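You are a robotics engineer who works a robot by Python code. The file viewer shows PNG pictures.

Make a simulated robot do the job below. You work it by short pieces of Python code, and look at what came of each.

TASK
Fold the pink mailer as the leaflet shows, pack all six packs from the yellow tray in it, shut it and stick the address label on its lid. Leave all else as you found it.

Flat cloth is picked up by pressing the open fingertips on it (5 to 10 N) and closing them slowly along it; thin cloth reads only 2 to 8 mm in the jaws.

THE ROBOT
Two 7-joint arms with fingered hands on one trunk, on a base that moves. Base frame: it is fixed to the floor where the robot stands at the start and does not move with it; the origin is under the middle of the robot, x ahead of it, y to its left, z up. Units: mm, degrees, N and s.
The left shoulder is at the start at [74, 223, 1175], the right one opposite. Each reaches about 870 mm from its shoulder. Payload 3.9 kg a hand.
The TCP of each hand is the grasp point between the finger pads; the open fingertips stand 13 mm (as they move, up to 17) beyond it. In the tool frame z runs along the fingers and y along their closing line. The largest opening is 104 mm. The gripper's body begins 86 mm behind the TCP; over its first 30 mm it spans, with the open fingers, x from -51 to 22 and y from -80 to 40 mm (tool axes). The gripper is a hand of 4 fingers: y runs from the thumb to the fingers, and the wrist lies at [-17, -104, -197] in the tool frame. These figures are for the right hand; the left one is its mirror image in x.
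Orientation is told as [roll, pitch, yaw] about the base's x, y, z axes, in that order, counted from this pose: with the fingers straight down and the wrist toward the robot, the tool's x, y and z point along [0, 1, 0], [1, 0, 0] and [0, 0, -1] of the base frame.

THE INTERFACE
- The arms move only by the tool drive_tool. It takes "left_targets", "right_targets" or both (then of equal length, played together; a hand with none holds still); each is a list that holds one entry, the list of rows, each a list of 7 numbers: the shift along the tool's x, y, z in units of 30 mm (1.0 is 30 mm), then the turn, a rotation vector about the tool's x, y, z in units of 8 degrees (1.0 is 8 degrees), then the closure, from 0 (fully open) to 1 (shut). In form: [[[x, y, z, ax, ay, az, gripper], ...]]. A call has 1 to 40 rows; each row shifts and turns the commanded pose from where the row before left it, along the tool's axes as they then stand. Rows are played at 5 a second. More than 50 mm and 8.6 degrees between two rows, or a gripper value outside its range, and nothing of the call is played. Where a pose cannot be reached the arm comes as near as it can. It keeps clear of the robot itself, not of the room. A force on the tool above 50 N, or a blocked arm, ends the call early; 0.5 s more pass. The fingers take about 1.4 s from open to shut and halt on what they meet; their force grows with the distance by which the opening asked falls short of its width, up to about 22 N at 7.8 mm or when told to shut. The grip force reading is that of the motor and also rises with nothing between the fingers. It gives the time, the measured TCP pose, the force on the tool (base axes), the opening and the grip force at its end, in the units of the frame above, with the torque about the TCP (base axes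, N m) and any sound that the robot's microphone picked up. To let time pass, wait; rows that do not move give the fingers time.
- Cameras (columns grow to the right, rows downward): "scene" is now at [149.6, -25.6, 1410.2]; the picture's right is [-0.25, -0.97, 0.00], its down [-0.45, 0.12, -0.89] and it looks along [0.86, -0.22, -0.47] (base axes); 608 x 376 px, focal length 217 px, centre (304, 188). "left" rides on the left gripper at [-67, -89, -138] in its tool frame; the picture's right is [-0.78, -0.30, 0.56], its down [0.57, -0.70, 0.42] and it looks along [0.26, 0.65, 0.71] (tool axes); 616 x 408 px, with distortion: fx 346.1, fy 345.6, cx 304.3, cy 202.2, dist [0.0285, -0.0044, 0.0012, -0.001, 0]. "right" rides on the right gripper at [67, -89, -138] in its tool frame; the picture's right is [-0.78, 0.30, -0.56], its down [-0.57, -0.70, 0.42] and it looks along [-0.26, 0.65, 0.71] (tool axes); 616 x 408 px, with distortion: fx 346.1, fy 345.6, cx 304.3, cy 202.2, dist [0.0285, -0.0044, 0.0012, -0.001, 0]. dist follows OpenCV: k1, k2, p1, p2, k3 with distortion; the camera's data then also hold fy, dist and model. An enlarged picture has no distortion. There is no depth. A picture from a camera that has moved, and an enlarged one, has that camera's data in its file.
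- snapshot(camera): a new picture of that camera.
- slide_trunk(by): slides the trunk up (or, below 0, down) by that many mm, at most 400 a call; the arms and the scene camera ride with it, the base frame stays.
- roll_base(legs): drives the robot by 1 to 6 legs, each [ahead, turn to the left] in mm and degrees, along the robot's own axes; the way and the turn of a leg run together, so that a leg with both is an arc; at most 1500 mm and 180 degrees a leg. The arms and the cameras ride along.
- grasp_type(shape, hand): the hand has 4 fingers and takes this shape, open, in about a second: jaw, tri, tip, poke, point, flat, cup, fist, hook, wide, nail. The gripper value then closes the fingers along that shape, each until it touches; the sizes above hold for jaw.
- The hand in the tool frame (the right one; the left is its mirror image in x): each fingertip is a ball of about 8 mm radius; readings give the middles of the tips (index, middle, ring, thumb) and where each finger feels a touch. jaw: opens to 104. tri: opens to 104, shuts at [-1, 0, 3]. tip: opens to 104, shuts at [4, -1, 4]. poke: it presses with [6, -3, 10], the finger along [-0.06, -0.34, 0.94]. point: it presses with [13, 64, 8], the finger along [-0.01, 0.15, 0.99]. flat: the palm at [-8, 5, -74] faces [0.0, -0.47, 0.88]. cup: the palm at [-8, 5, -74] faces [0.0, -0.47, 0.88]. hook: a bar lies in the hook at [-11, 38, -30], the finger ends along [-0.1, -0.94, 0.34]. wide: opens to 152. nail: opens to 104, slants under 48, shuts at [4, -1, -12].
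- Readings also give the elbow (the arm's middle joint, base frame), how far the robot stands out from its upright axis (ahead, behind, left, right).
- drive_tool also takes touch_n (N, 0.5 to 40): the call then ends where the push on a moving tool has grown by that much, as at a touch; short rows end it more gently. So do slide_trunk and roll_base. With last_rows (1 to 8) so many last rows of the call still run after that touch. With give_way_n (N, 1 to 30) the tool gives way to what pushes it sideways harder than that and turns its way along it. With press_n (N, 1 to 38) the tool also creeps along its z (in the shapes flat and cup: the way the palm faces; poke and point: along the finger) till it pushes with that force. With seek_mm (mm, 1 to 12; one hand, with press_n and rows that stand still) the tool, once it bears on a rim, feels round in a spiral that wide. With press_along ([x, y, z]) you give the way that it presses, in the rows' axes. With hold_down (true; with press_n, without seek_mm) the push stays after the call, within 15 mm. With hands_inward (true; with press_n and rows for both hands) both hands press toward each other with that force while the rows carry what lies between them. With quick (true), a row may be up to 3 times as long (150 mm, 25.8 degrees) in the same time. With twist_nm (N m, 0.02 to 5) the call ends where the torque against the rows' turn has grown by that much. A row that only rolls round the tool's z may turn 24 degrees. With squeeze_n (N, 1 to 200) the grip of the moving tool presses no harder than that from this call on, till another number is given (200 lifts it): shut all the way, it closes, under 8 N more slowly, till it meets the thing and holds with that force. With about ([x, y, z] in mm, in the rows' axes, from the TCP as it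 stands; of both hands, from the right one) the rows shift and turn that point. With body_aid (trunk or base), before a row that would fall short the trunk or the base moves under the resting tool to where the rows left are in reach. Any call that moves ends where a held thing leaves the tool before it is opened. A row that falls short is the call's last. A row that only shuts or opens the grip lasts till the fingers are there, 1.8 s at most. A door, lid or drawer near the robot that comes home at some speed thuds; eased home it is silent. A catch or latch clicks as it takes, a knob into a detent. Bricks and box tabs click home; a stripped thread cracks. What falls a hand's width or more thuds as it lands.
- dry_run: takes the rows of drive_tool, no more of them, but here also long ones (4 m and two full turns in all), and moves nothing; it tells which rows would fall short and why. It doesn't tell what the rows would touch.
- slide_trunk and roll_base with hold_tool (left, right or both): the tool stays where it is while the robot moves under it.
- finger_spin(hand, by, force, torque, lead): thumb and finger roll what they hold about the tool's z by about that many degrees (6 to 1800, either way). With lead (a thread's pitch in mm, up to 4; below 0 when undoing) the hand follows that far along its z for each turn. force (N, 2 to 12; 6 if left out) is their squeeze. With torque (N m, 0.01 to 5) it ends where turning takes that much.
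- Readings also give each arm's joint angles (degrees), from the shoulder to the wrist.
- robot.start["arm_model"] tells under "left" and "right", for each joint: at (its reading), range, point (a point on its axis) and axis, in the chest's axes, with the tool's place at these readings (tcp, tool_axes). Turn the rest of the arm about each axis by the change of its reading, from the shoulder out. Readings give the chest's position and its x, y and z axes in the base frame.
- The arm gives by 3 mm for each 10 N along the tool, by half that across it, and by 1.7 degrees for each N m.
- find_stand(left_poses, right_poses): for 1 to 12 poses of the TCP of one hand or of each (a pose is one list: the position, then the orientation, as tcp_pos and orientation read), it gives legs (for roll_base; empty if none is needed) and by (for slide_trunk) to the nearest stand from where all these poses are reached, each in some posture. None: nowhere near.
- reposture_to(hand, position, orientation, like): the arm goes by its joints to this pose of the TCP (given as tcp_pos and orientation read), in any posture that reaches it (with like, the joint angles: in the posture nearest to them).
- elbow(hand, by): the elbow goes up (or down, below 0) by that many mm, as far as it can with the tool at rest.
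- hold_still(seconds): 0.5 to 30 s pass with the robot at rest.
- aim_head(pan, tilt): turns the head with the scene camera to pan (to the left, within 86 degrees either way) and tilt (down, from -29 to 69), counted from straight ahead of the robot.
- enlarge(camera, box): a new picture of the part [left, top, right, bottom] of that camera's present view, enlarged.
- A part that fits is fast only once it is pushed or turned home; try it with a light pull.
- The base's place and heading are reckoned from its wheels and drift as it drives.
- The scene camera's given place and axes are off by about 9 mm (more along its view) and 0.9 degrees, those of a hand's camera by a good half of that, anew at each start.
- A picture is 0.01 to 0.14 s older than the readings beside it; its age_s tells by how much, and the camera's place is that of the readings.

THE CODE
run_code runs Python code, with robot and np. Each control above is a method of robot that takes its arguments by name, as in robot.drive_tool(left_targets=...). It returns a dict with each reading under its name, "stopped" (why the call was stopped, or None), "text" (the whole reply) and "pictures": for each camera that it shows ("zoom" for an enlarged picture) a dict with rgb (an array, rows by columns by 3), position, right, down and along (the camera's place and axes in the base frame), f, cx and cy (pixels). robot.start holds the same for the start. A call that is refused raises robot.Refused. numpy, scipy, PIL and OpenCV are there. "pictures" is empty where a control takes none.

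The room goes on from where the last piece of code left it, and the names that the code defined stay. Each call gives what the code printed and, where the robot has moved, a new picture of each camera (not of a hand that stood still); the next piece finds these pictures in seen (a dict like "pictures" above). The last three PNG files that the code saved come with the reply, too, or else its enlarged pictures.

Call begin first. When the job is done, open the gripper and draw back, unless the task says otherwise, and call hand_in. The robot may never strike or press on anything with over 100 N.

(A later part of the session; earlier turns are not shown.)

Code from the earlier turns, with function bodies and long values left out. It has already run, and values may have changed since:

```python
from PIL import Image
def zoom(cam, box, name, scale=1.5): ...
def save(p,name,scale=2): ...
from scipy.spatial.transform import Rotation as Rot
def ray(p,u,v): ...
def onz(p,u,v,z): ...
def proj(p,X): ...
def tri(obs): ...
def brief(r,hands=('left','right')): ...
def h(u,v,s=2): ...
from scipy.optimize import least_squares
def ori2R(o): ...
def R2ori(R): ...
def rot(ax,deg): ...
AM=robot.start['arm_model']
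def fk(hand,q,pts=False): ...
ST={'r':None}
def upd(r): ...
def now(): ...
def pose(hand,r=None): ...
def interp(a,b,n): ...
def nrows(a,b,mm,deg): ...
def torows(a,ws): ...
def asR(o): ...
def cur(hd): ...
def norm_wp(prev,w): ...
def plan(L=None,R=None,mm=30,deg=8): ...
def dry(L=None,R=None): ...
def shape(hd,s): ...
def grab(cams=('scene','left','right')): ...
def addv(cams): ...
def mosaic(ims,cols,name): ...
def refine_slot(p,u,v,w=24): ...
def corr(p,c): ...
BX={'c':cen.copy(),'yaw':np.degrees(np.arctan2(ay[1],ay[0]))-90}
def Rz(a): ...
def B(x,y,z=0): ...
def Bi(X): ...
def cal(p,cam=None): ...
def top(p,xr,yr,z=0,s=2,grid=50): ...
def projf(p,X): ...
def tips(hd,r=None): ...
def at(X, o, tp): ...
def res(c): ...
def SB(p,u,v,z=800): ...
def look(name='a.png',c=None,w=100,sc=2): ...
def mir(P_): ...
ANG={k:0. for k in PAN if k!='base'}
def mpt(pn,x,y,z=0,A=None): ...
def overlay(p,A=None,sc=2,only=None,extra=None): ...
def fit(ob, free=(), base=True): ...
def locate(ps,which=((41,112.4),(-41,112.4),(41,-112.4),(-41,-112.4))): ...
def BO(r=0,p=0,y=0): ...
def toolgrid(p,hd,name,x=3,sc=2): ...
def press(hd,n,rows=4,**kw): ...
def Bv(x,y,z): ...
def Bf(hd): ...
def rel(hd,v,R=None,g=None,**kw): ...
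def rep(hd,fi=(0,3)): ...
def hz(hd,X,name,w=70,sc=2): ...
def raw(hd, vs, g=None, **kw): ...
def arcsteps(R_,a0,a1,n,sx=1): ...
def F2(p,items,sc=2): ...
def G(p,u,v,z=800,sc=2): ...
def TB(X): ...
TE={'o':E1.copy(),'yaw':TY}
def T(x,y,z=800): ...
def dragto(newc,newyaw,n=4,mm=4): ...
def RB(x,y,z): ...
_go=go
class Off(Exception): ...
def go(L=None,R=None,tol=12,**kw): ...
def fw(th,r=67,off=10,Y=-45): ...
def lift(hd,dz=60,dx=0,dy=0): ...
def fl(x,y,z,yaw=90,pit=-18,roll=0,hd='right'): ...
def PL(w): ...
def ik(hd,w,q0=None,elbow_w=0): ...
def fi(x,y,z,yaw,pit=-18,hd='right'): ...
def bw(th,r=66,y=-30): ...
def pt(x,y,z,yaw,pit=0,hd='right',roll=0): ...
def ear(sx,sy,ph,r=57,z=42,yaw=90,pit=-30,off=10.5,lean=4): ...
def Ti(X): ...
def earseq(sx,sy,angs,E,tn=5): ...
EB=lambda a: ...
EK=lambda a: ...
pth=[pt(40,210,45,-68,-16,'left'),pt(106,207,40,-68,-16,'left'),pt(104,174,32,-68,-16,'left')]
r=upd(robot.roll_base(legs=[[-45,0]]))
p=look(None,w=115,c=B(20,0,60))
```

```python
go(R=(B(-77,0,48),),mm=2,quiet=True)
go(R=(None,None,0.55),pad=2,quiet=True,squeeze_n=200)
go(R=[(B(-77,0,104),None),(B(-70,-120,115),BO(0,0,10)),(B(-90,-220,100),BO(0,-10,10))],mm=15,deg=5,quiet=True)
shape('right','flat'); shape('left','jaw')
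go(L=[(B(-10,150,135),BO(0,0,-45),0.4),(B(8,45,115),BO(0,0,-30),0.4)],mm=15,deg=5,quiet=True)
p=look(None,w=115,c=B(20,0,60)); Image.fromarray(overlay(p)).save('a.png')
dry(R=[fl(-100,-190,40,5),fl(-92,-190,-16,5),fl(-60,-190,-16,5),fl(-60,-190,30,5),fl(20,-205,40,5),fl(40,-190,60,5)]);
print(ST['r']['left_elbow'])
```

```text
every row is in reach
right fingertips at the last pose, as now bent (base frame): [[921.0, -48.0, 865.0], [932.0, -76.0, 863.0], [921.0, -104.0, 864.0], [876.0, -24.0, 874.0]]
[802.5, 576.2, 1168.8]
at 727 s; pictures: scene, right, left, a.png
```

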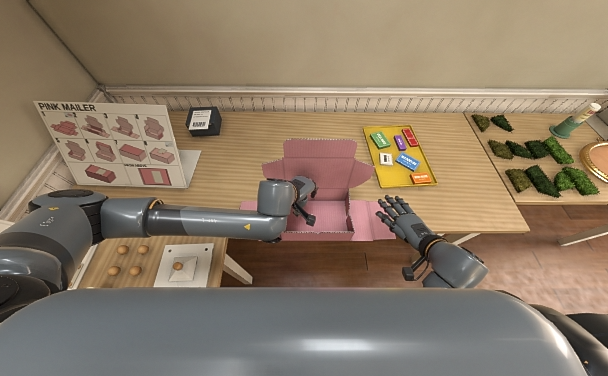

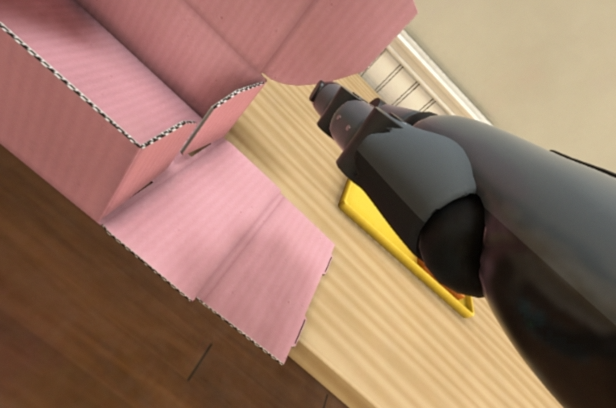

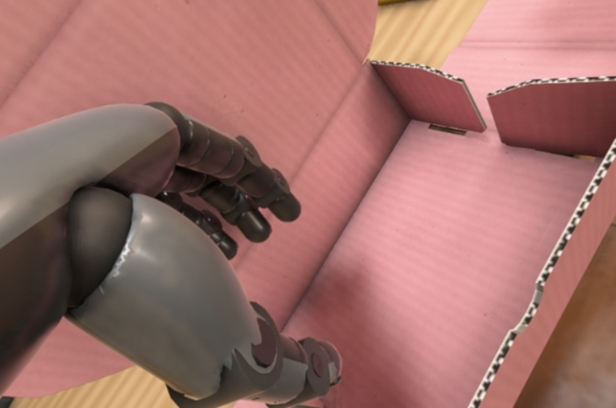

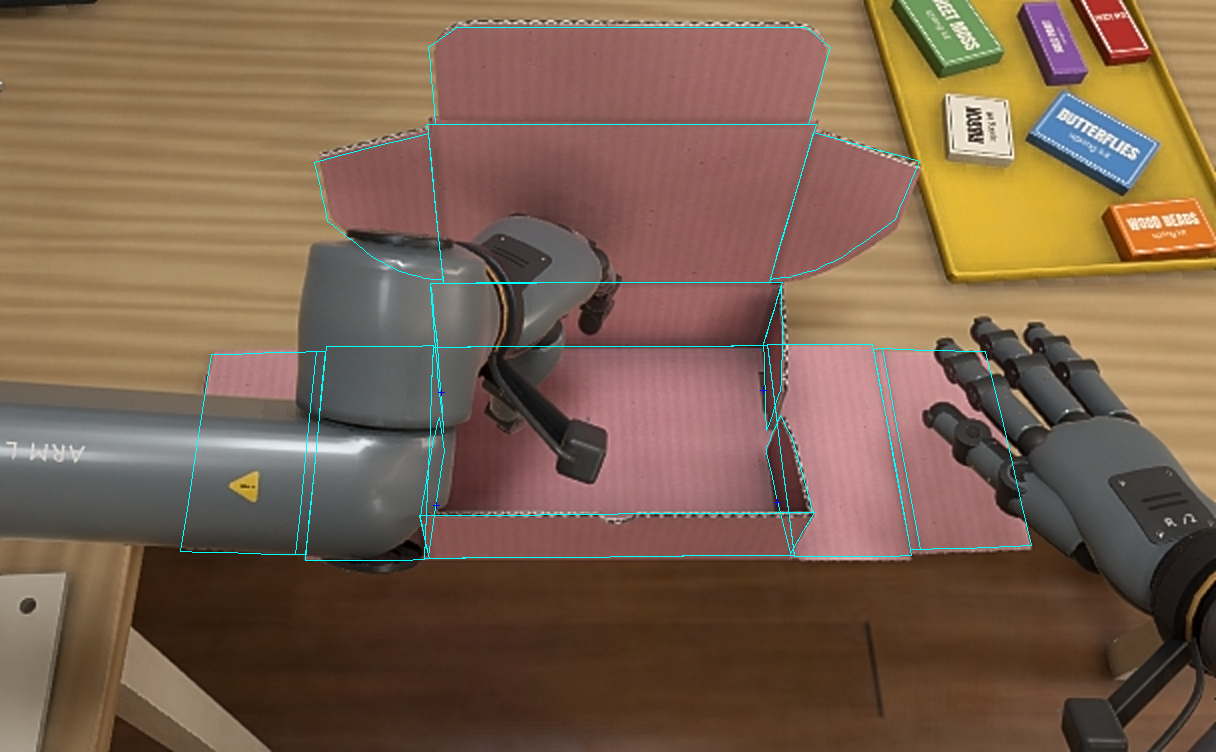

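```python
def hold(hd,x,y,yaw,g=0.4,n=20):
    k=hd[0].upper()
    go(**{k:(B(x,y,24),BO(0,0,yaw),g)},mm=10,quiet=True,touch_n=4)
    go(**{k:(B(x,y,0),)},mm=1.5,touch_n=3,quiet=True)
    press(hd,n,rows=6,hold_down=True); rep(hd,(0,1,2,3))
hold('left',8,45,-30)
def sw(th,x,yaw,sy=-1,r=66,pit=-35):
    a=np.radians(th); hd='left' if sy>0 else 'right'
    return fi(x,sy*(119+r*np.cos(a)+10*np.sin(a)),r*np.sin(a)-10*np.cos(a),-sy*yaw,pit,hd)
pth=[fi(-110,-190,50,0,-25),fi(-105,-185,-15,0,-35),fi(-67,-185,-15,0,-35)]
dry(R=pth+[sw(20,-67,0),sw(35,-45,8),sw(60,-40,15),sw(90,-40,15)])
go(R=pth[:2],mm=10,deg=4,quiet=True,touch_n=4); rep('right',(0,1,2,3))
go(R=pth[2],mm=4,quiet=True,touch_n=3); rep('right',(0,1,2,3))
print(Ti(tips('right')[1]))
```

```text
L [924.3 163.1 815.3] [  0.2  -0.1 -35.9] F [ 1.4  2.9 22. ] w 62.9 ff 0.0 elb [ 781.8  556.7 1132.7]
  > left_touch: [[-14.8, 41.7, 11.8], [9.1, 37.1, 13.5], -, [-3.7, -46.2, 12.1]]
l tips [array([39.1, 17.9,  9.5]), array([47.7, 35.4,  9.2]), array([61.3, 54.4, 13.9]), array([-24.9,  65.6,  10.4])] F [ 1.1  3.  22. ] touch [[-14.8, 41.7, 11.8], [9.1, 37.1, 13.5], None, [-3.7, -46.2, 12.1]] 
every row is in reach
right fingertips at the last pose, as now bent (base frame): [[860.0, -4.0, 867.0], [875.0, -30.0, 869.0], [870.0, -59.0, 867.0], [811.0, 12.0, 863.0]]
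  off right [ 2.2 -1.8 -2.1] 0.2
r tips [array([-102. , -185. ,  -16.2]), array([ -90.9, -212.4,  -15.1]), array([-100.3, -240.4,  -15.9]), array([-148.3, -160.9,  -20.8])] F [-0.8  0.   0.1] touch None 
r tips [array([ -66.2, -182.5,  -12.9]), array([ -55.1, -209.9,  -12.1]), array([ -64.6, -237.9,  -13. ]), array([-112.4, -158.3,  -17. ])] F [-0.9  0.1 -1.3] touch [None, [-10.6, 97.8, -39.6], None, None] 
[ -11.1 -231.9  -10.1]
at 749 s; pictures: scene, right, left
```

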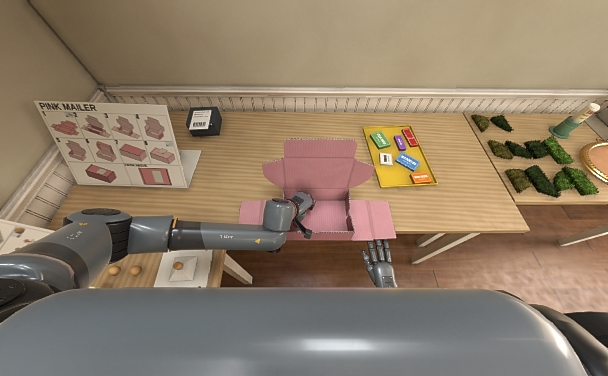

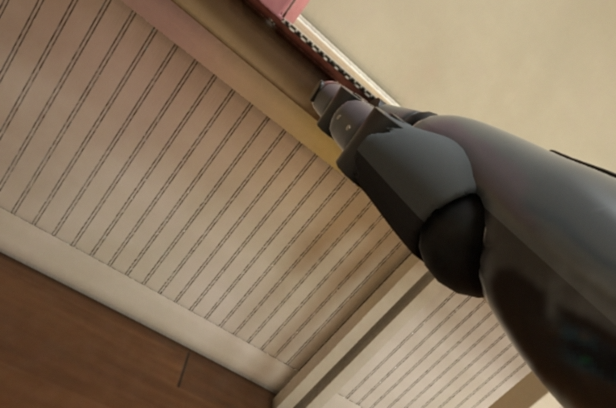

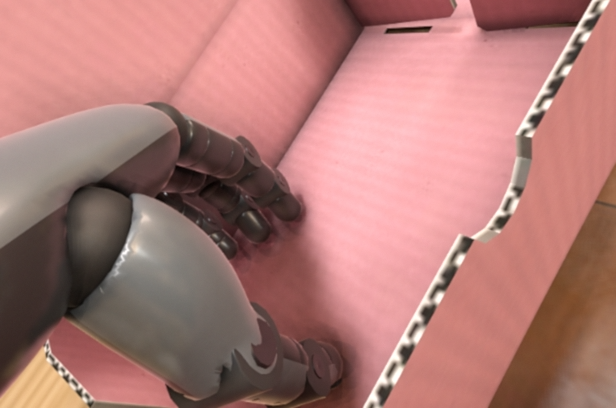

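```python
def swseq(sy,angs,tn=7):
    hd='left' if sy>0 else 'right'
    for a0,a1 in zip(angs[:-1],angs[1:]):
        ws=[sw(a,np.interp(a,[0,20,40,60],[-66,-66,-55,-45]),np.interp(a,[0,20,50],[0,0,18]),sy) for a in np.linspace(a0,a1,max(2,int(abs(a1-a0)/4)+1))]
        r=go(**{hd[0].upper():ws},mm=5,pad=2,quiet=True,touch_n=tn); print(a1,end=' '); rep(hd,(0,))
        if r['stopped']: return False
    return True
swseq(-1,[0,20,40,60,75])
ANG['oR']=75
p=look(None,w=100,c=B(0,-80,60)); Image.fromarray(overlay(p)).save('a.png')
```

```text
20 r tips [array([ -68.8, -185.3,   11.3])] F [-1.5  0.2 -2.8] touch [[17.3, 91.6, -40.0], None, None, None] 
40 r tips [array([ -53. , -176.9,   40.6])] F [ 0.7 -0.5 -1.4] touch [[21.6, 92.0, -46.5], None, None, None] 
60 r tips [array([ -47.2, -157.5,   58.7])] F [ 0.4 -1.8 -1.6] touch [[22.2, 106.1, -31.8], None, None, None] 
75 r tips [array([ -47.5, -145.6,   62.3])] F [ 0.1 -1.1 -0.8] touch [[22.2, 102.4, -22.2], None, None, None]
at 759 s; pictures: scene, right, a.png
```

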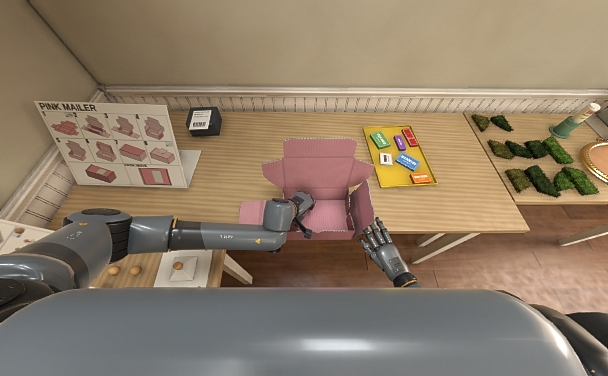

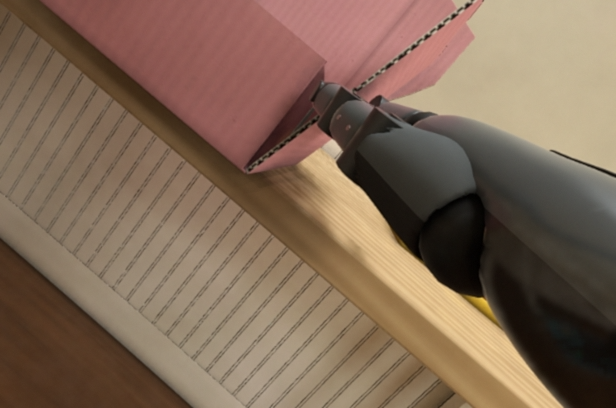

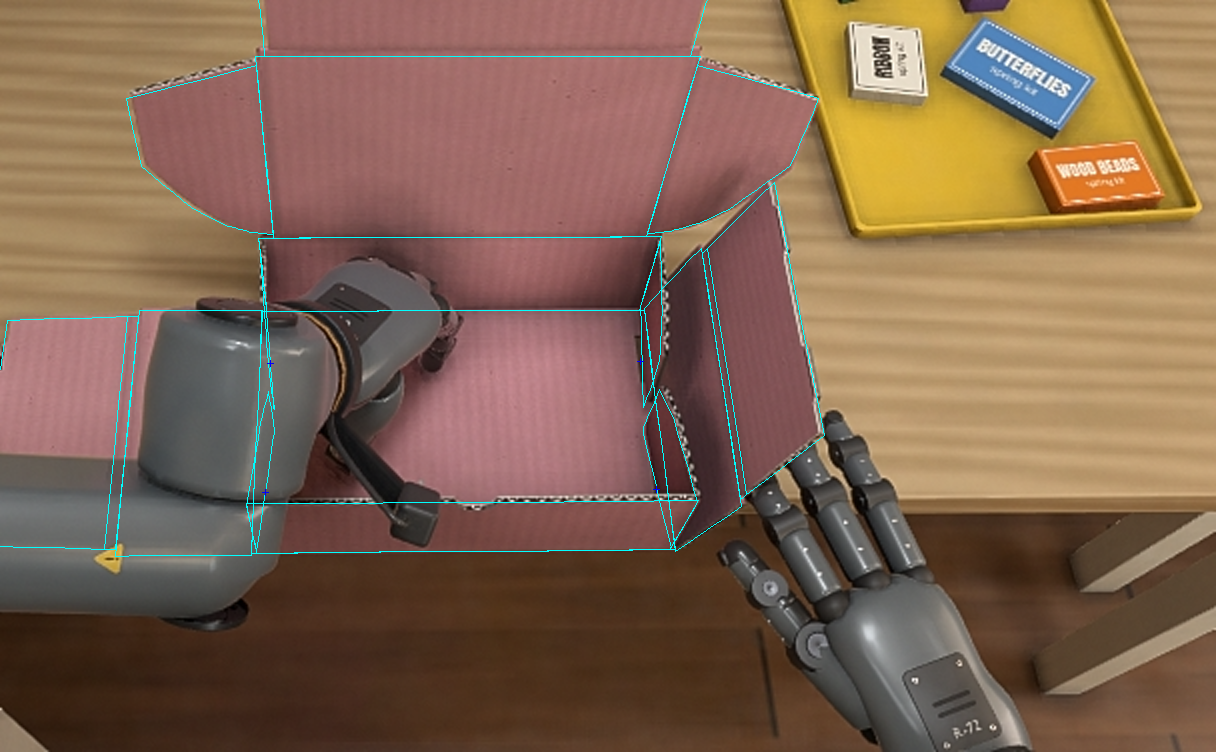

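```python
swseq(-1,[75,85,90],tn=4)
ANG['oR']=90
p=look(None,w=100,c=B(0,-80,60)); Image.fromarray(overlay(p)).save('b.png')
go(R=[sw(70,-45,18),sw(50,-50,15),sw(35,-70,10),fi(-110,-200,40,10,-30),fi(-150,-220,110,10,-15)],mm=8,quiet=True)
ANG['oR']=58
p=look(None,w=100,c=B(0,-80,60)); Image.fromarray(overlay(p)).save('a.png')
```

```text
85 r tips [array([ -42.6, -133.8,   67.5])] F [-0.4 -2.  -1. ] touch [[21.9, 105.2, -25.7], None, None, None] 
90 r tips [array([ -44.6, -126.2,   65.9])] F [ 0.4 -2.8  0.5] touch [[21.6, 102.5, -22.8], None, None, None]
at 771 s; pictures: scene, right, b.png, a.png
```

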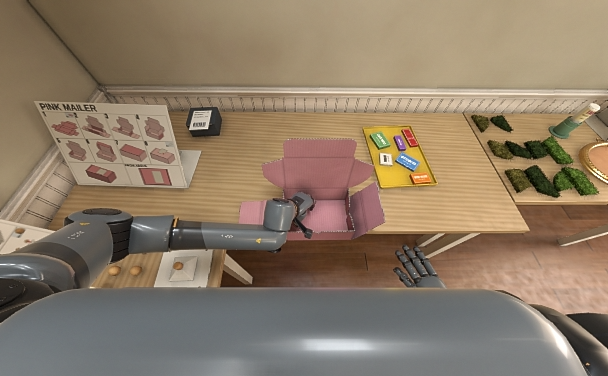

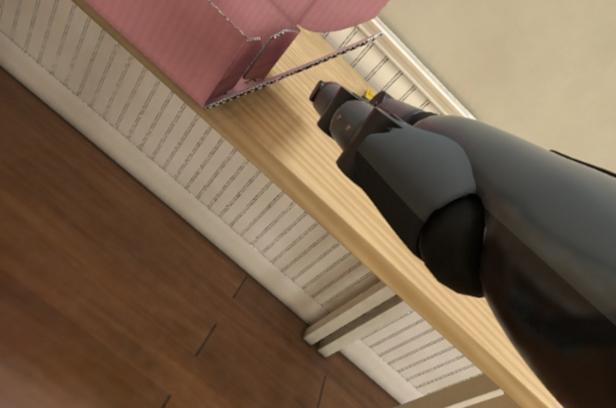

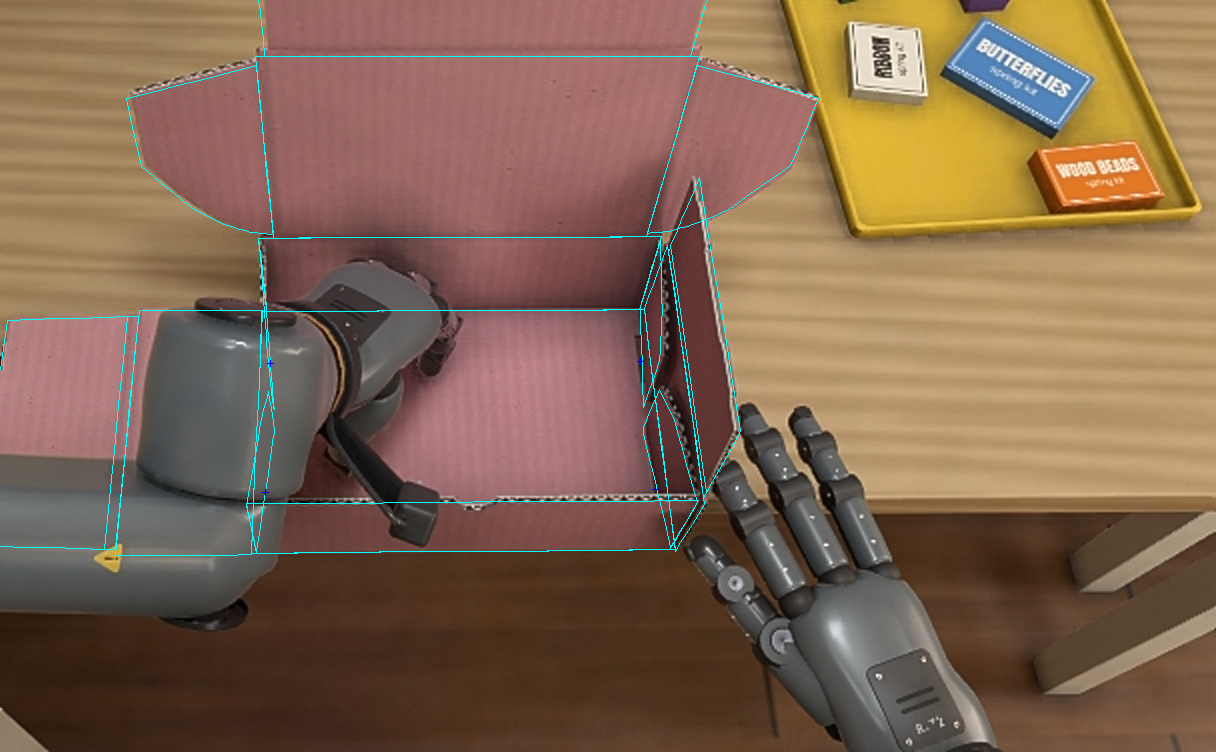

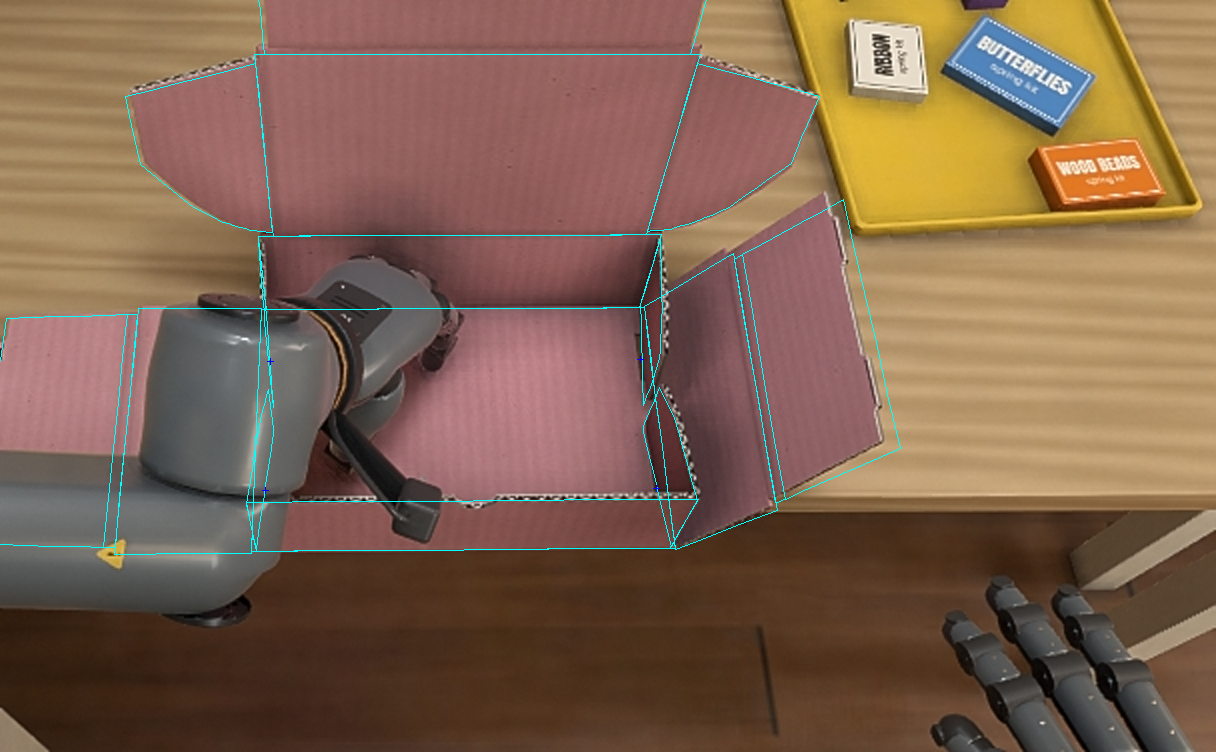

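```python
ANG['oR']=62
print(ST['r']['right_elbow'],ST['r']['right_joint angles'])
lift('left',30)
go(L=[(B(0,45,120),BO(0,0,-30),0.4),(B(-30,170,130),BO(0,0,-30),0.4),(B(-110,190,110),BO(0,-10,-10),0.4)],mm=15,deg=5,quiet=True); print(ST['r']['left_elbow'],ST['r']['left_joint angles'])
shape('left','flat'); shape('right','jaw')
go(R=[(B(-150,-190,170),BO(0,0,20),0.4),(B(-60,-90,175),BO(0,0,30),0.4),(B(8,-35,150),BO(0,0,25),0.4)],mm=15,deg=5,quiet=True)
hold('right',8,-35,25)
def armpts(hd):
    r=ST['r']; C=np.array(r['chest position']);CA=np.array(r['chest axes']).T
    return [C+CA@j for j in fk(hd,r[hd+'_joint angles'],True)[2]]
go(L=fi(-110,190,70,0,-22,'left'),mm=12,deg=4,quiet=True); print([Bi(j) for j in armpts('left')[3:6]])
print('dowels',Bi([518,539,945]),Bi([638,528,945]))
```

```text
[446.8, -276.5, 1342.6] [-46.7, 92.7, -39.6, 137.3, 109.0, 45.6, -54.6]
time: 771.7
left_tcp_pos: [924.0, 163.4, 825.2]
left_orientation: [0.0, 0.1, -36.2]
left_ft_force: [0.1, 0.6, -0.3]
left_torque: [0.02, 0.02, 0.0]
left_width: 63.2
left_finger_force: 0.0
left_shape: jaw
left_fingertips: [[-9.7, 38.2, 4.2], [10.7, 38.6, 4.0], [33.4, 39.8, -0.4], [0.8, -40.6, 2.8]]
left_joint angles: [34.6, 37.8, -87.8, 103.0, -1.2, -51.0, 74.2]
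left_elbow: [784.7, 559.0, 1137.8]
right_tcp_pos: [655.2, -106.5, 864.1]
right_orientation: [-0.3, -15.2, 4.5]
right_ft_force: [-0.3, 0.6, 0.3]
right_torque: [-0.01, -0.01, 0.01]
right_width: 96.1
right_finger_force: 0.0
right_shape: flat
right_fingertips: [[15.8, 95.9, -24.4], [-10.7, 105.7, -18.7], [-38.7, 97.5, -23.4], [40.9, 55.7, -47.1]]
right_joint angles: [-46.8, 92.8, -39.6, 137.3, 108.9, 45.6, -54.5]
right_elbow: [446.8, -276.5, 1342.6]
left joints allow a turn about the tool's z of: [220.0, -100.0]
trunk travel left (down, up): [-784.0, 156.0]
robot x, y, heading: [498.1, 228.9, -6.6]
stands out: [505.0, 242.0, 428.0, 582.0]
chest position: [501.9, 227.4, 1332.1]
chest axes: [[0.9937, -0.1122, -0.0004], [0.1122, 0.9937, 0.0004], [0.0004, -0.0004, 1.0]]
head pan, tilt: [0.0, 58.0]
stopped in row 1 (left hand): the held thing left the tool; the commanded pose is now the measured one
Traceback (most recent call last):
  File "code92", line 4, in <module>
    lift('left',30)
    ~~~~^^^^^^^^^^^
  File "code46", line 2, in lift
    def lift(hd,dz=60,dx=0,dy=0): return go(**{hd[0].upper():(pose(hd)[0]+Bv(dx,dy,dz),)},quiet=True,tol=25)
                                         ~~^^^^^^^^^^^^^^^^^^^^^^^^^^^^^^^^^^^^^^^^^^^^^^^^^^^^^^^^^^^^^^^^^
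  File "code39", line 12, in go
    elif not any(a in kw for a in ('touch_n','twist_nm')): print(r['text']); raise Off('stopped')
                                                                             ^^^^^^^^^^^^^^^^^^^^
Off: stopped
at 772 s; pictures: scene, left
```

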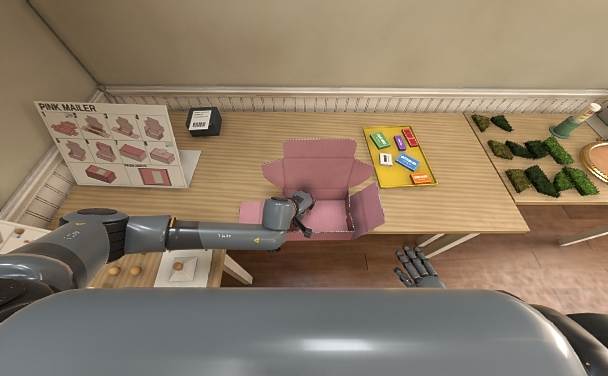

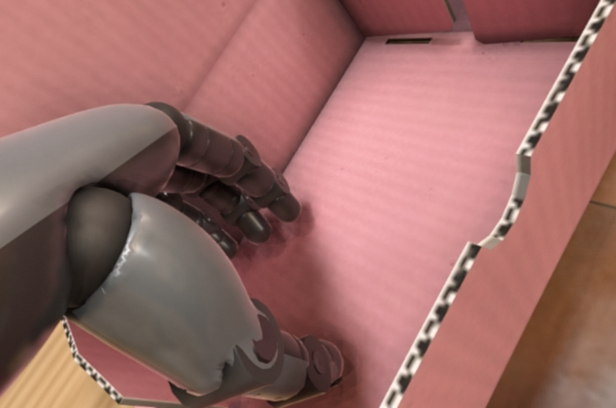

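```python
def lift(hd,dz=60,dx=0,dy=0):
    tgt=pose(hd)[0]+Bv(dx,dy,dz); k=hd[0].upper()
    r=_go(**{k:(tgt,)},quiet=True)
    if r['stopped'] and 'held thing' in r['stopped']: r=_go(**{k:(tgt,)},quiet=True)
    if r['stopped']: print(r['text']); raise Off('stopped')
    return r
lift('left',30)
go(L=[(B(0,45,120),BO(0,0,-30),0.4),(B(-30,170,130),BO(0,0,-30),0.4),(B(-110,190,110),BO(0,-10,-10),0.4)],mm=15,deg=5,quiet=True); print(ST['r']['left_elbow'],ST['r']['left_joint angles'])
shape('left','flat'); shape('right','jaw')
def armpts(hd):
    r=ST['r']; C=np.array(r['chest position']);CA=np.array(r['chest axes']).T
    return [C+CA@j for j in fk(hd,r[hd+'_joint angles'],True)[2]]
print('dowels',Bi([518,539,945]),Bi([638,528,945]),[Bi(j) for j in armpts('left')[3:6]])
dry(R=[(B(-170,-170,130),BO(0,-10,20),0.4),(B(-120,-110,165),BO(0,0,25),0.4),(B(8,-35,150),BO(0,0,25),0.4),(B(8,-35,13),BO(0,0,25),0.4)]);
```

```text
off left [ 2.3 -1.9 -0.9] 0.3
[656.0, 695.9, 1199.5] [7.9, 68.3, -84.6, 135.4, -37.8, -65.2, 97.8]
dowels [-431.8  379.   143. ] [-311.3  380.   143. ] [array([-306.8,  546.1,  396.8]), array([-293.3,  456.7,  328.8]), array([-237.8,  227.4,  286.1])]
right hand would fall short: row 1, 2, 3, 4 (row 1: joint 1, 4 at its end (1 is at the shoulder); short by 61.0 mm and 6.0 degrees; another posture of the arm reaches the last pose; with body_aid the robot looks for a place from which the rows are in reach)
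right fingertips at the last pose, as now bent (base frame): [[963.0, 114.0, 813.0], [977.0, 94.0, 812.0], [984.0, 71.0, 817.0], [859.0, 71.0, 813.0]]
at 779 s; pictures: scene, left
```

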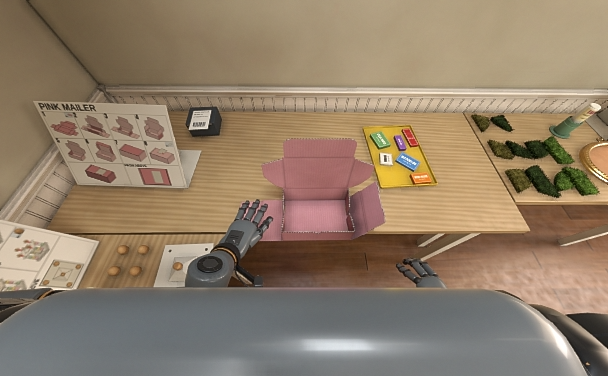

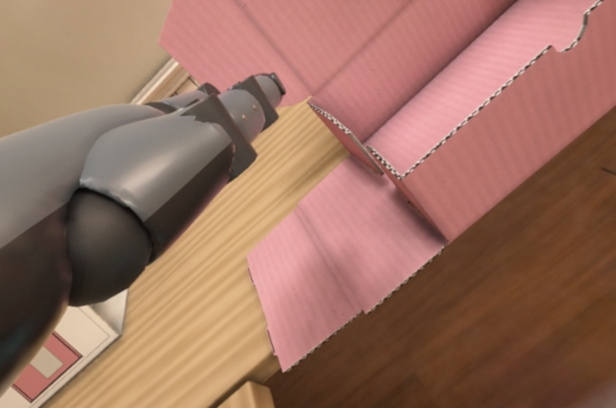

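```python
pth=[(B(-140,-300,90),BO(0,-10,15),0.4),(B(-40,-300,130),BO(0,0,20),0.4),(B(-15,-270,180),BO(0,0,25),0.4),(B(-15,-35,175),BO(0,0,25),0.4),(B(8,-35,110),BO(0,0,25),0.4)]
r=dry(R=pth+[(B(8,-35,13),BO(0,0,25),0.4)])
if 'every row' in r['text']:
    go(R=pth,mm=15,deg=5,quiet=True); hold('right',8,-35,25); print(ST['r']['right_joint angles'])
    go(L=fi(-110,190,70,0,-22,'left'),mm=12,deg=4,quiet=True); print([Bi(j) for j in armpts('left')[3:6]],ST['r']['left_joint angles'])
```

```text
right hand would fall short: row 2, 3, 4, 5, 6 (row 2: joint 5 at its end (1 is at the shoulder); short by 46.0 mm and 5.0 degrees; another posture of the arm reaches the last pose; with body_aid the robot looks for a place from which the rows are in reach)
right fingertips at the last pose, as now bent (base frame): [[963.0, 114.0, 813.0], [977.0, 94.0, 812.0], [984.0, 71.0, 817.0], [859.0, 71.0, 813.0]]
at 779 s; pictures: scene
```

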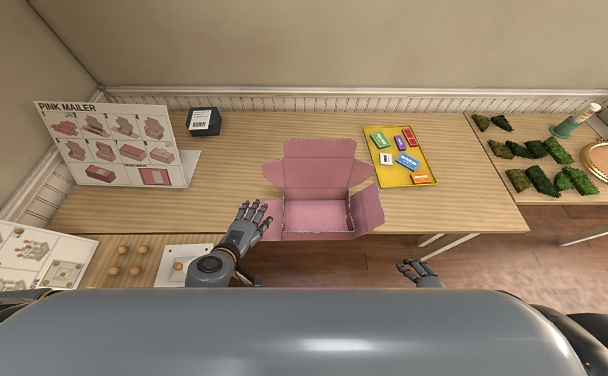

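```python
w0=(B(-190,-420,120),BO(0,-12,10),0.4)
r=dry(R=w0)
go(R=w0,mm=15,deg=5,quiet=True); print(ST['r']['right_joint angles'])
w1=(B(-130,-420,200),BO(0,0,25))
q,e,el,wr=ik('right',w1,[-10,35,-20,120,30,-60,0]); print(q,e,el)
def repost(hd,w,like):
    r=upd(robot.reposture_to(hand=hd,position=[float(v) for v in w[0]],orientation=[float(v) for v in R2ori(asR(w[1]))],like=[float(v) for v in like])); brief(r,(hd,)); print(r[hd+'_joint angles']); return r
repost('right',w1,q)
r=dry(R=pth[2:]+[(B(8,-35,13),BO(0,0,25),0.4)])
```

```text
every row is in reach
right fingertips at the last pose, as now bent (base frame): [[734.0, -264.0, 932.0], [742.0, -287.0, 932.0], [742.0, -311.0, 937.0], [624.0, -279.0, 909.0]]
[-48.2, 122.9, -40.4, 125.7, 97.0, 52.7, -10.6]
[-37.8  30.1  40.7 128.8  74.4 -79.8 -40.9] 0.003778255145010818 [ -94.9 -370.6 -193.9]
R [ 739.6 -286.8 1002.3] [-0.1 -0.2 19.1] F [0.1 0.2 0.1] w 64.4 ff 0.1 elb [ 362.  -131.2 1137.9]
[-38.3, 30.7, 40.7, 128.8, 74.8, -79.0, -40.7]
every row is in reach
right fingertips at the last pose, as now bent (base frame): [[945.0, 107.0, 810.0], [952.0, 87.0, 810.0], [959.0, 66.0, 814.0], [873.0, 71.0, 811.0]]
at 786 s; pictures: scene, right
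```

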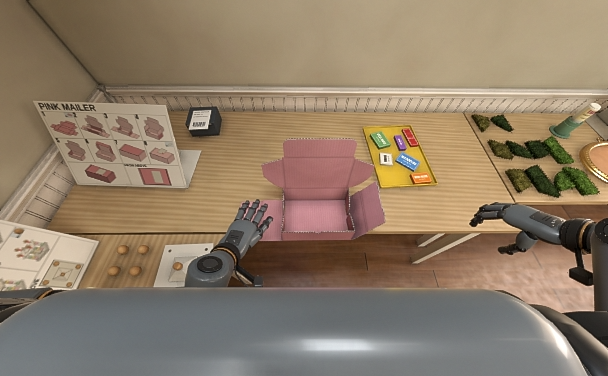

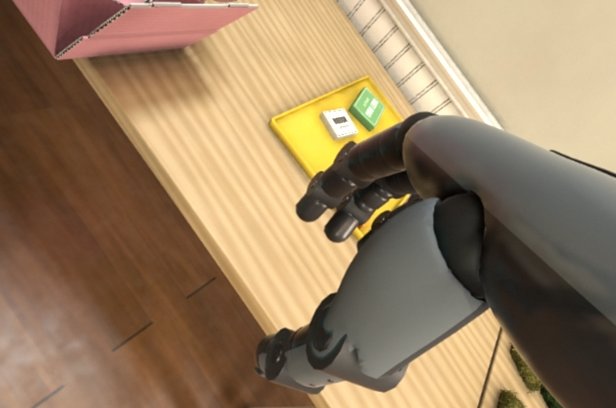

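```python
go(R=pth[2:],mm=20,deg=5,quiet=True); hold('right',8,-35,25); print(ST['r']['right_joint angles'])
go(L=fi(-110,190,70,0,-22,'left'),mm=12,deg=4,quiet=True); print([Bi(j) for j in armpts('left')[3:6]],ST['r']['left_joint angles'])
pthL=[fi(-108,187,30,0,-28,'left'),fi(-105,185,-16,0,-33,'left'),fi(-67,185,-16,0,-33,'left')]
dry(L=pthL+[sw(20,-67,0,1),sw(35,-45,8,1),sw(60,-40,15,1),sw(90,-40,15,1)])
go(L=pthL[0],mm=10,deg=4,quiet=True,touch_n=4); print([Bi(j) for j in armpts('left')[3:6]],ST['r']['left_joint angles'])
```

```text
off right [-2.6  0.3 -1.8] 0.2
R [915.   85.4 815.3] [-0.1 -0.3 19.3] F [-0.9 -1.3 19.4] w 62.0 ff 0.0 elb [ 492.9  -53.7 1050.5]
  > right_touch: [[15.1, 41.2, 12.8], [-11.0, 37.3, 13.5], -, [4.4, -44.7, 11.7]]
r tips [array([39.2, -7.1,  9.3]), array([ 48. , -26.7,   8.8]), array([ 57.7, -45.9,  13.9]), array([-27.5, -49.9,  10. ])] F [-0.8 -1.4 19.4] touch [[15.1, 41.2, 12.8], [-11.0, 37.3, 13.5], None, [4.4, -44.7, 11.7]] 
[-13.8, 15.3, -33.8, 107.0, 0.2, -50.4, 8.3]
[array([-366.5,  511.8,  342.3]), array([-373.7,  443.3,  252.6]), array([-358.1,  224.4,  156. ])] [-5.0, 55.4, -90.4, 108.0, -69.1, -74.2, 124.3]
every row is in reach
left fingertips at the last pose, as now bent (base frame): [[883.0, 250.0, 869.0], [904.0, 271.0, 870.0], [904.0, 300.0, 869.0], [832.0, 242.0, 864.0]]
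[array([-365.7,  481.2,  311.2]), array([-372.6,  425.6,  212.9]), array([-364.8,  220.3,   89.3])] [-4.4, 46.8, -90.2, 91.5, -75.6, -75.1, 133.4]
at 805 s; pictures: scene, right, left
```

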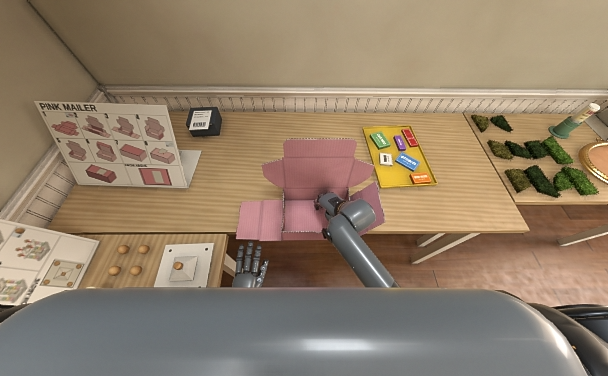

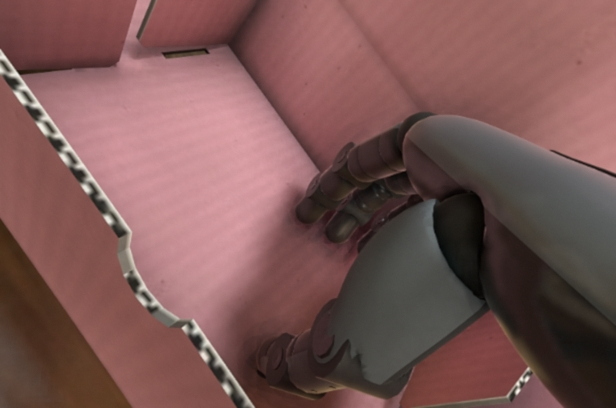

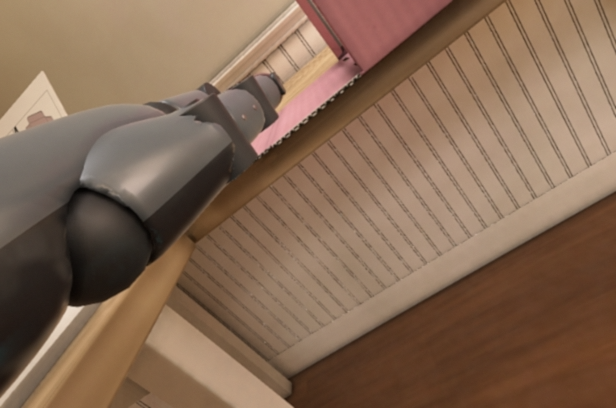

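```python
go(L=fi(-110,190,100,0,-20,'left'),mm=10,deg=4,quiet=True); print([Bi(j) for j in armpts('left')[3:6]])
robot.aim_head(pan=70,tilt=55)
g=grab(('scene',))['scene']; save(g,'a.png')
robot.aim_head(pan=0,tilt=58)
def ik2(hd,w,q0,ydes):
    r=ST['r']; C=np.array(r['chest position']);CA=np.array(r['chest axes']).T
    pt_=CA.T@(w[0]-C); Rt=CA.T@asR(w[1]); lo,hi=np.array(AM[hd]['range']).T
    def res(q):
        p_,R_,J=fk(hd,q,True); return np.r_[p_-pt_,np.degrees(Rot.from_matrix(R_@Rt.T).as_rotvec())*4,(J[3][1]-ydes)*0.05,(q-q0)*0.002]
    s=least_squares(res,np.clip(q0,lo+.1,hi-.1),bounds=(lo,hi)); J=fk(hd,s.x,True)[2]
    return s.x,round(np.linalg.norm(s.fun[:6]),1),[Bi(C+CA@j) for j in J[3:6]]
for w in [fi(-110,190,100,0,-20,'left'),pthL[1],pthL[2],sw(90,-40,15,1)]:
    print(*ik2('left',w,np.array([-30,10,-20,100,0,-30,20.]),230))
```

```text
[array([-372. ,  522.8,  357.2]), array([-378.4,  447. ,  273.5]), array([-356.4,  221.8,  194.1])]
[ -66.    15.1  -21.9  116.  -131.3  -11.3  132.9] 0.1 [array([-617.1,  312.1,  399.1]), array([-554.7,  297.6,  305.9]), array([-356.4,  222.4,  194. ])]
[-45.2   8.9 -34.3  89.2  41.8  34.8 -42.2] 0.0 [array([-544.6,  300.1,  311.1]), array([-497.4,  260.6,  216.2]), array([-366.3,  217.4,   20.1])]
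[-41.3   8.  -32.7  89.9  46.8  30.9 -46.5] 0.0 [array([-527.3,  299.8,  297.9]), array([-471.9,  261.3,  207.1]), array([-328.3,  217.4,   20.1])]
[-46.    8.9 -32.3 105.9  28.   12.7 -37.7] 0.0 [array([-547.4,  300. ,  313.5]), array([-474.2,  260.5,  236.9]), array([-285.1,  228.2,   93. ])]
at 811 s; pictures: scene, left, a.png
```

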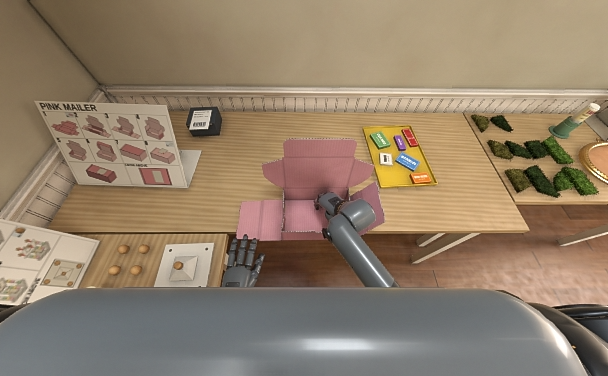

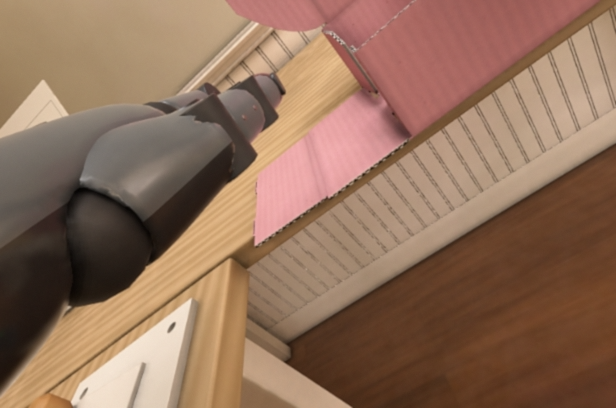

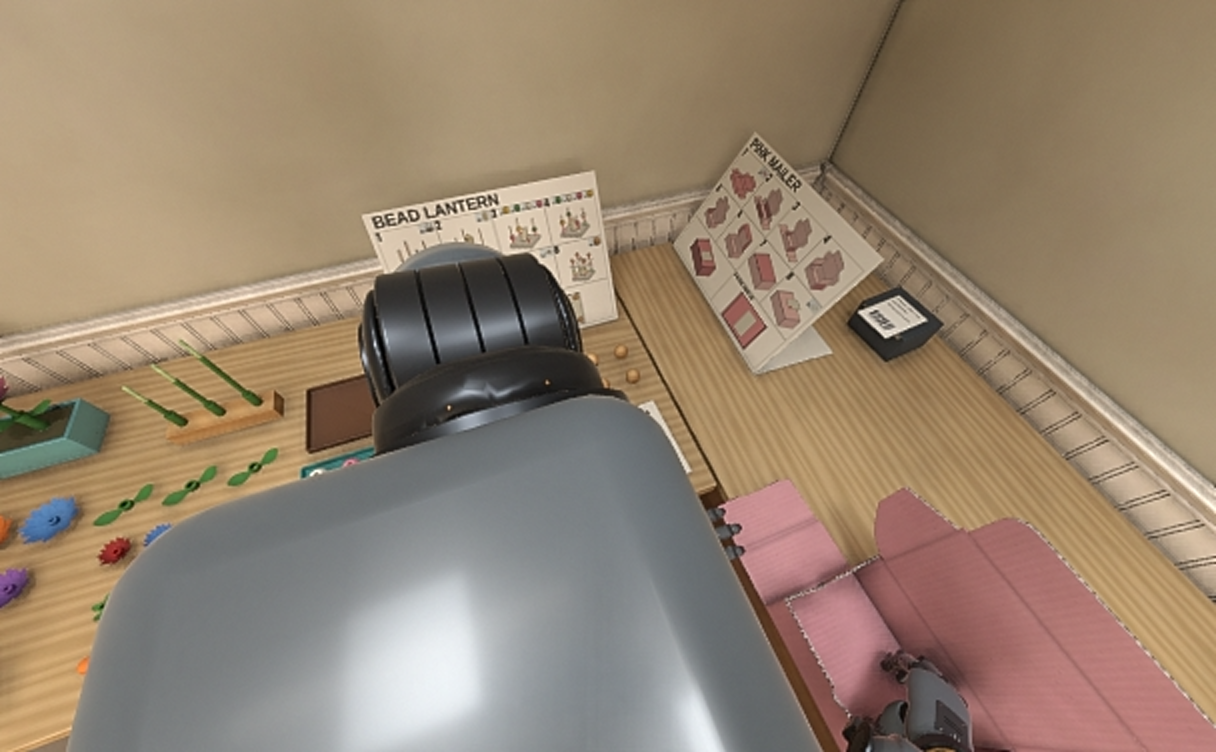

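```python
r=upd(robot.slide_trunk(by=110,hold_tool='both')); brief(r)
press('right',20,rows=4,hold_down=True)
def dowel_clear():
    J=armpts('left'); out=[]
    for D in ([518,539,945],[638,528,945],[534,655,947],[653,643,944]):
        D=np.array(D,float); m=1e9
        for a,b in ((J[1],J[3]),(J[3],J[4]),(J[4],J[5])):
            t=np.clip((D-a)@(b-a)/((b-a)@(b-a)),0,1); m=min(m,np.linalg.norm(a+t*(b-a)-D))
        out.append(round(m))
    return out
print(dowel_clear())
def sw(th,x,yaw,sy=-1,r=66,pit=-22):
    a=np.radians(th); hd='left' if sy>0 else 'right'
    return fi(x,sy*(119+r*np.cos(a)+10*np.sin(a)),r*np.sin(a)-10*np.cos(a),-sy*yaw,pit,hd)
pthL=[fi(-108,187,30,0,-22,'left'),fi(-105,185,-20,0,-22,'left'),fi(-67,185,-20,0,-22,'left')]
dry(L=pthL+[sw(20,-67,0,1),sw(35,-45,8,1),sw(60,-40,15,1),sw(90,-40,15,1)])
go(L=pthL[0],mm=10,deg=4,quiet=True,touch_n=4); print([Bi(j) for j in armpts('left')[3:6]],dowel_clear())
```

```text
L [739.9 341.9 845. ] [  0.3 -20.   -5.6] F [-0.3  0.9  0.7] w 95.8 ff 0.0 elb [ 599.3  633.1 1221.1]
R [915.7  86.6 815.3] [ 0.3 -0.6 19.4] F [-1.   0.  21.3] w 60.0 ff 0.6 elb [ 513.9  -38.9 1151.9]
  > right_touch: [[13.6, 40.4, 13.1], [-14.3, 37.2, 12.1], -, [2.3, -46.3, 11.9]]
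R [915.4  86.4 815.3] [ 0.3 -0.6 19.4] F [-1.9 -0.8 18.7] w 60.4 ff 0.3 elb [ 513.9  -38.9 1151.9]
  > right_touch: [[13.0, 40.0, 13.2], [-14.0, 37.2, 12.5], -, [3.0, -46.3, 12.2]]
[144, 136, 195, 197]
every row is in reach
left fingertips at the last pose, as now bent (base frame): [[882.0, 250.0, 870.0], [903.0, 271.0, 868.0], [904.0, 301.0, 869.0], [832.0, 243.0, 876.0]]
[array([-357.8,  432.9,  383.9]), array([-364.2,  397.2,  276.8]), array([-358.2,  219.3,  116.1])] [112, 101, 176, 175]
at 818 s; pictures: scene, left
```

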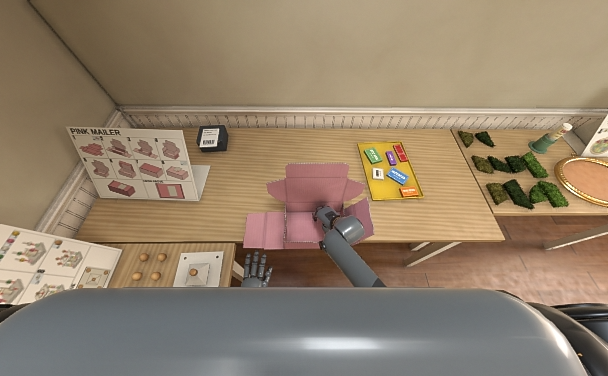

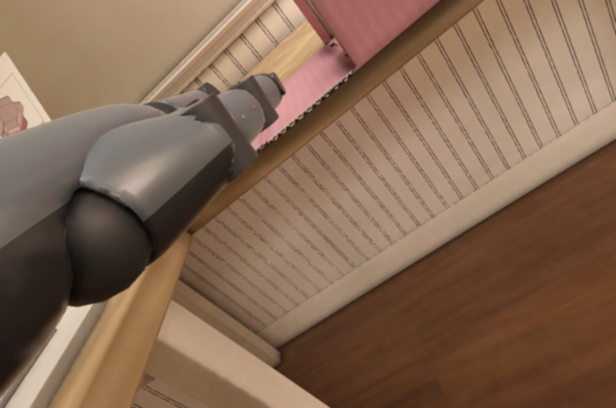

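```python
go(L=fi(-106,186,5,0,-22,'left'),mm=8,quiet=True,touch_n=3); print(dowel_clear()); assert min(dowel_clear())>80
go(L=pthL[1],mm=8,quiet=True,touch_n=3); print(dowel_clear()); assert min(dowel_clear())>80
go(L=fi(-85,185,-20,0,-22,'left'),mm=4,quiet=True,touch_n=3); print(dowel_clear()); assert min(dowel_clear())>75
r=go(L=pthL[2],mm=4,quiet=True,touch_n=3); rep('left',(0,1,2,3)); print(dowel_clear()); assert min(dowel_clear())>72 and not r['stopped']
for a0,a1 in ((-8,8),(8,20),(20,40),(40,60),(60,75)):
    ok=swseq(1,[a0,a1]); print(dowel_clear()); assert ok and min(dowel_clear())>70
ANG['oL']=75
p=look(None,w=100,c=B(0,60,60)); Image.fromarray(overlay(p)).save('a.png')
```

```text
[108, 93, 176, 173]
[110, 92, 184, 178]
[119, 85, 189, 175]
l tips [array([-67.4, 184.7, -21. ]), array([-54.9, 211.4, -22.9]), array([-65.1, 239. , -21.1]), array([-111.4,  160. ,  -15.4])] F [ 0.7 -0.2 -0.5] touch None 
[131, 82, 195, 174]
8 l tips [array([-66.9, 184.8,   1.1])] F [-0.3 -0.1 -1.7] touch [[-16.9, 90.9, -39.8], None, None, None] 
[131, 83, 190, 170]
20 l tips [array([-66.7, 185.9,   9.1])] F [-1.1 -0.4 -1.9] touch [[-18.3, 87.7, -35.6], [8.5, 95.7, -42.3], None, None] 
[133, 88, 190, 171]
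40 l tips [array([-56. , 173.6,  35. ])] F [-0.   1.4 -0.1] touch [[-19.9, 79.8, -41.9], None, None, None] 
[151, 73, 198, 156]
60 l tips [array([-45.9, 161.6,  51.4])] F [-0.7  1.5  0.7] touch [[-21.7, 99.4, -29.7], None, None, None] 
[173, 83, 215, 161]
75 l tips [array([-43.9, 146.2,  58.7])] F [-0.1  1.8 -1.1] touch [[-21.9, 103.8, -24.2], None, None, None] 
[178, 95, 220, 169]
at 835 s; pictures: scene, left, a.png
```

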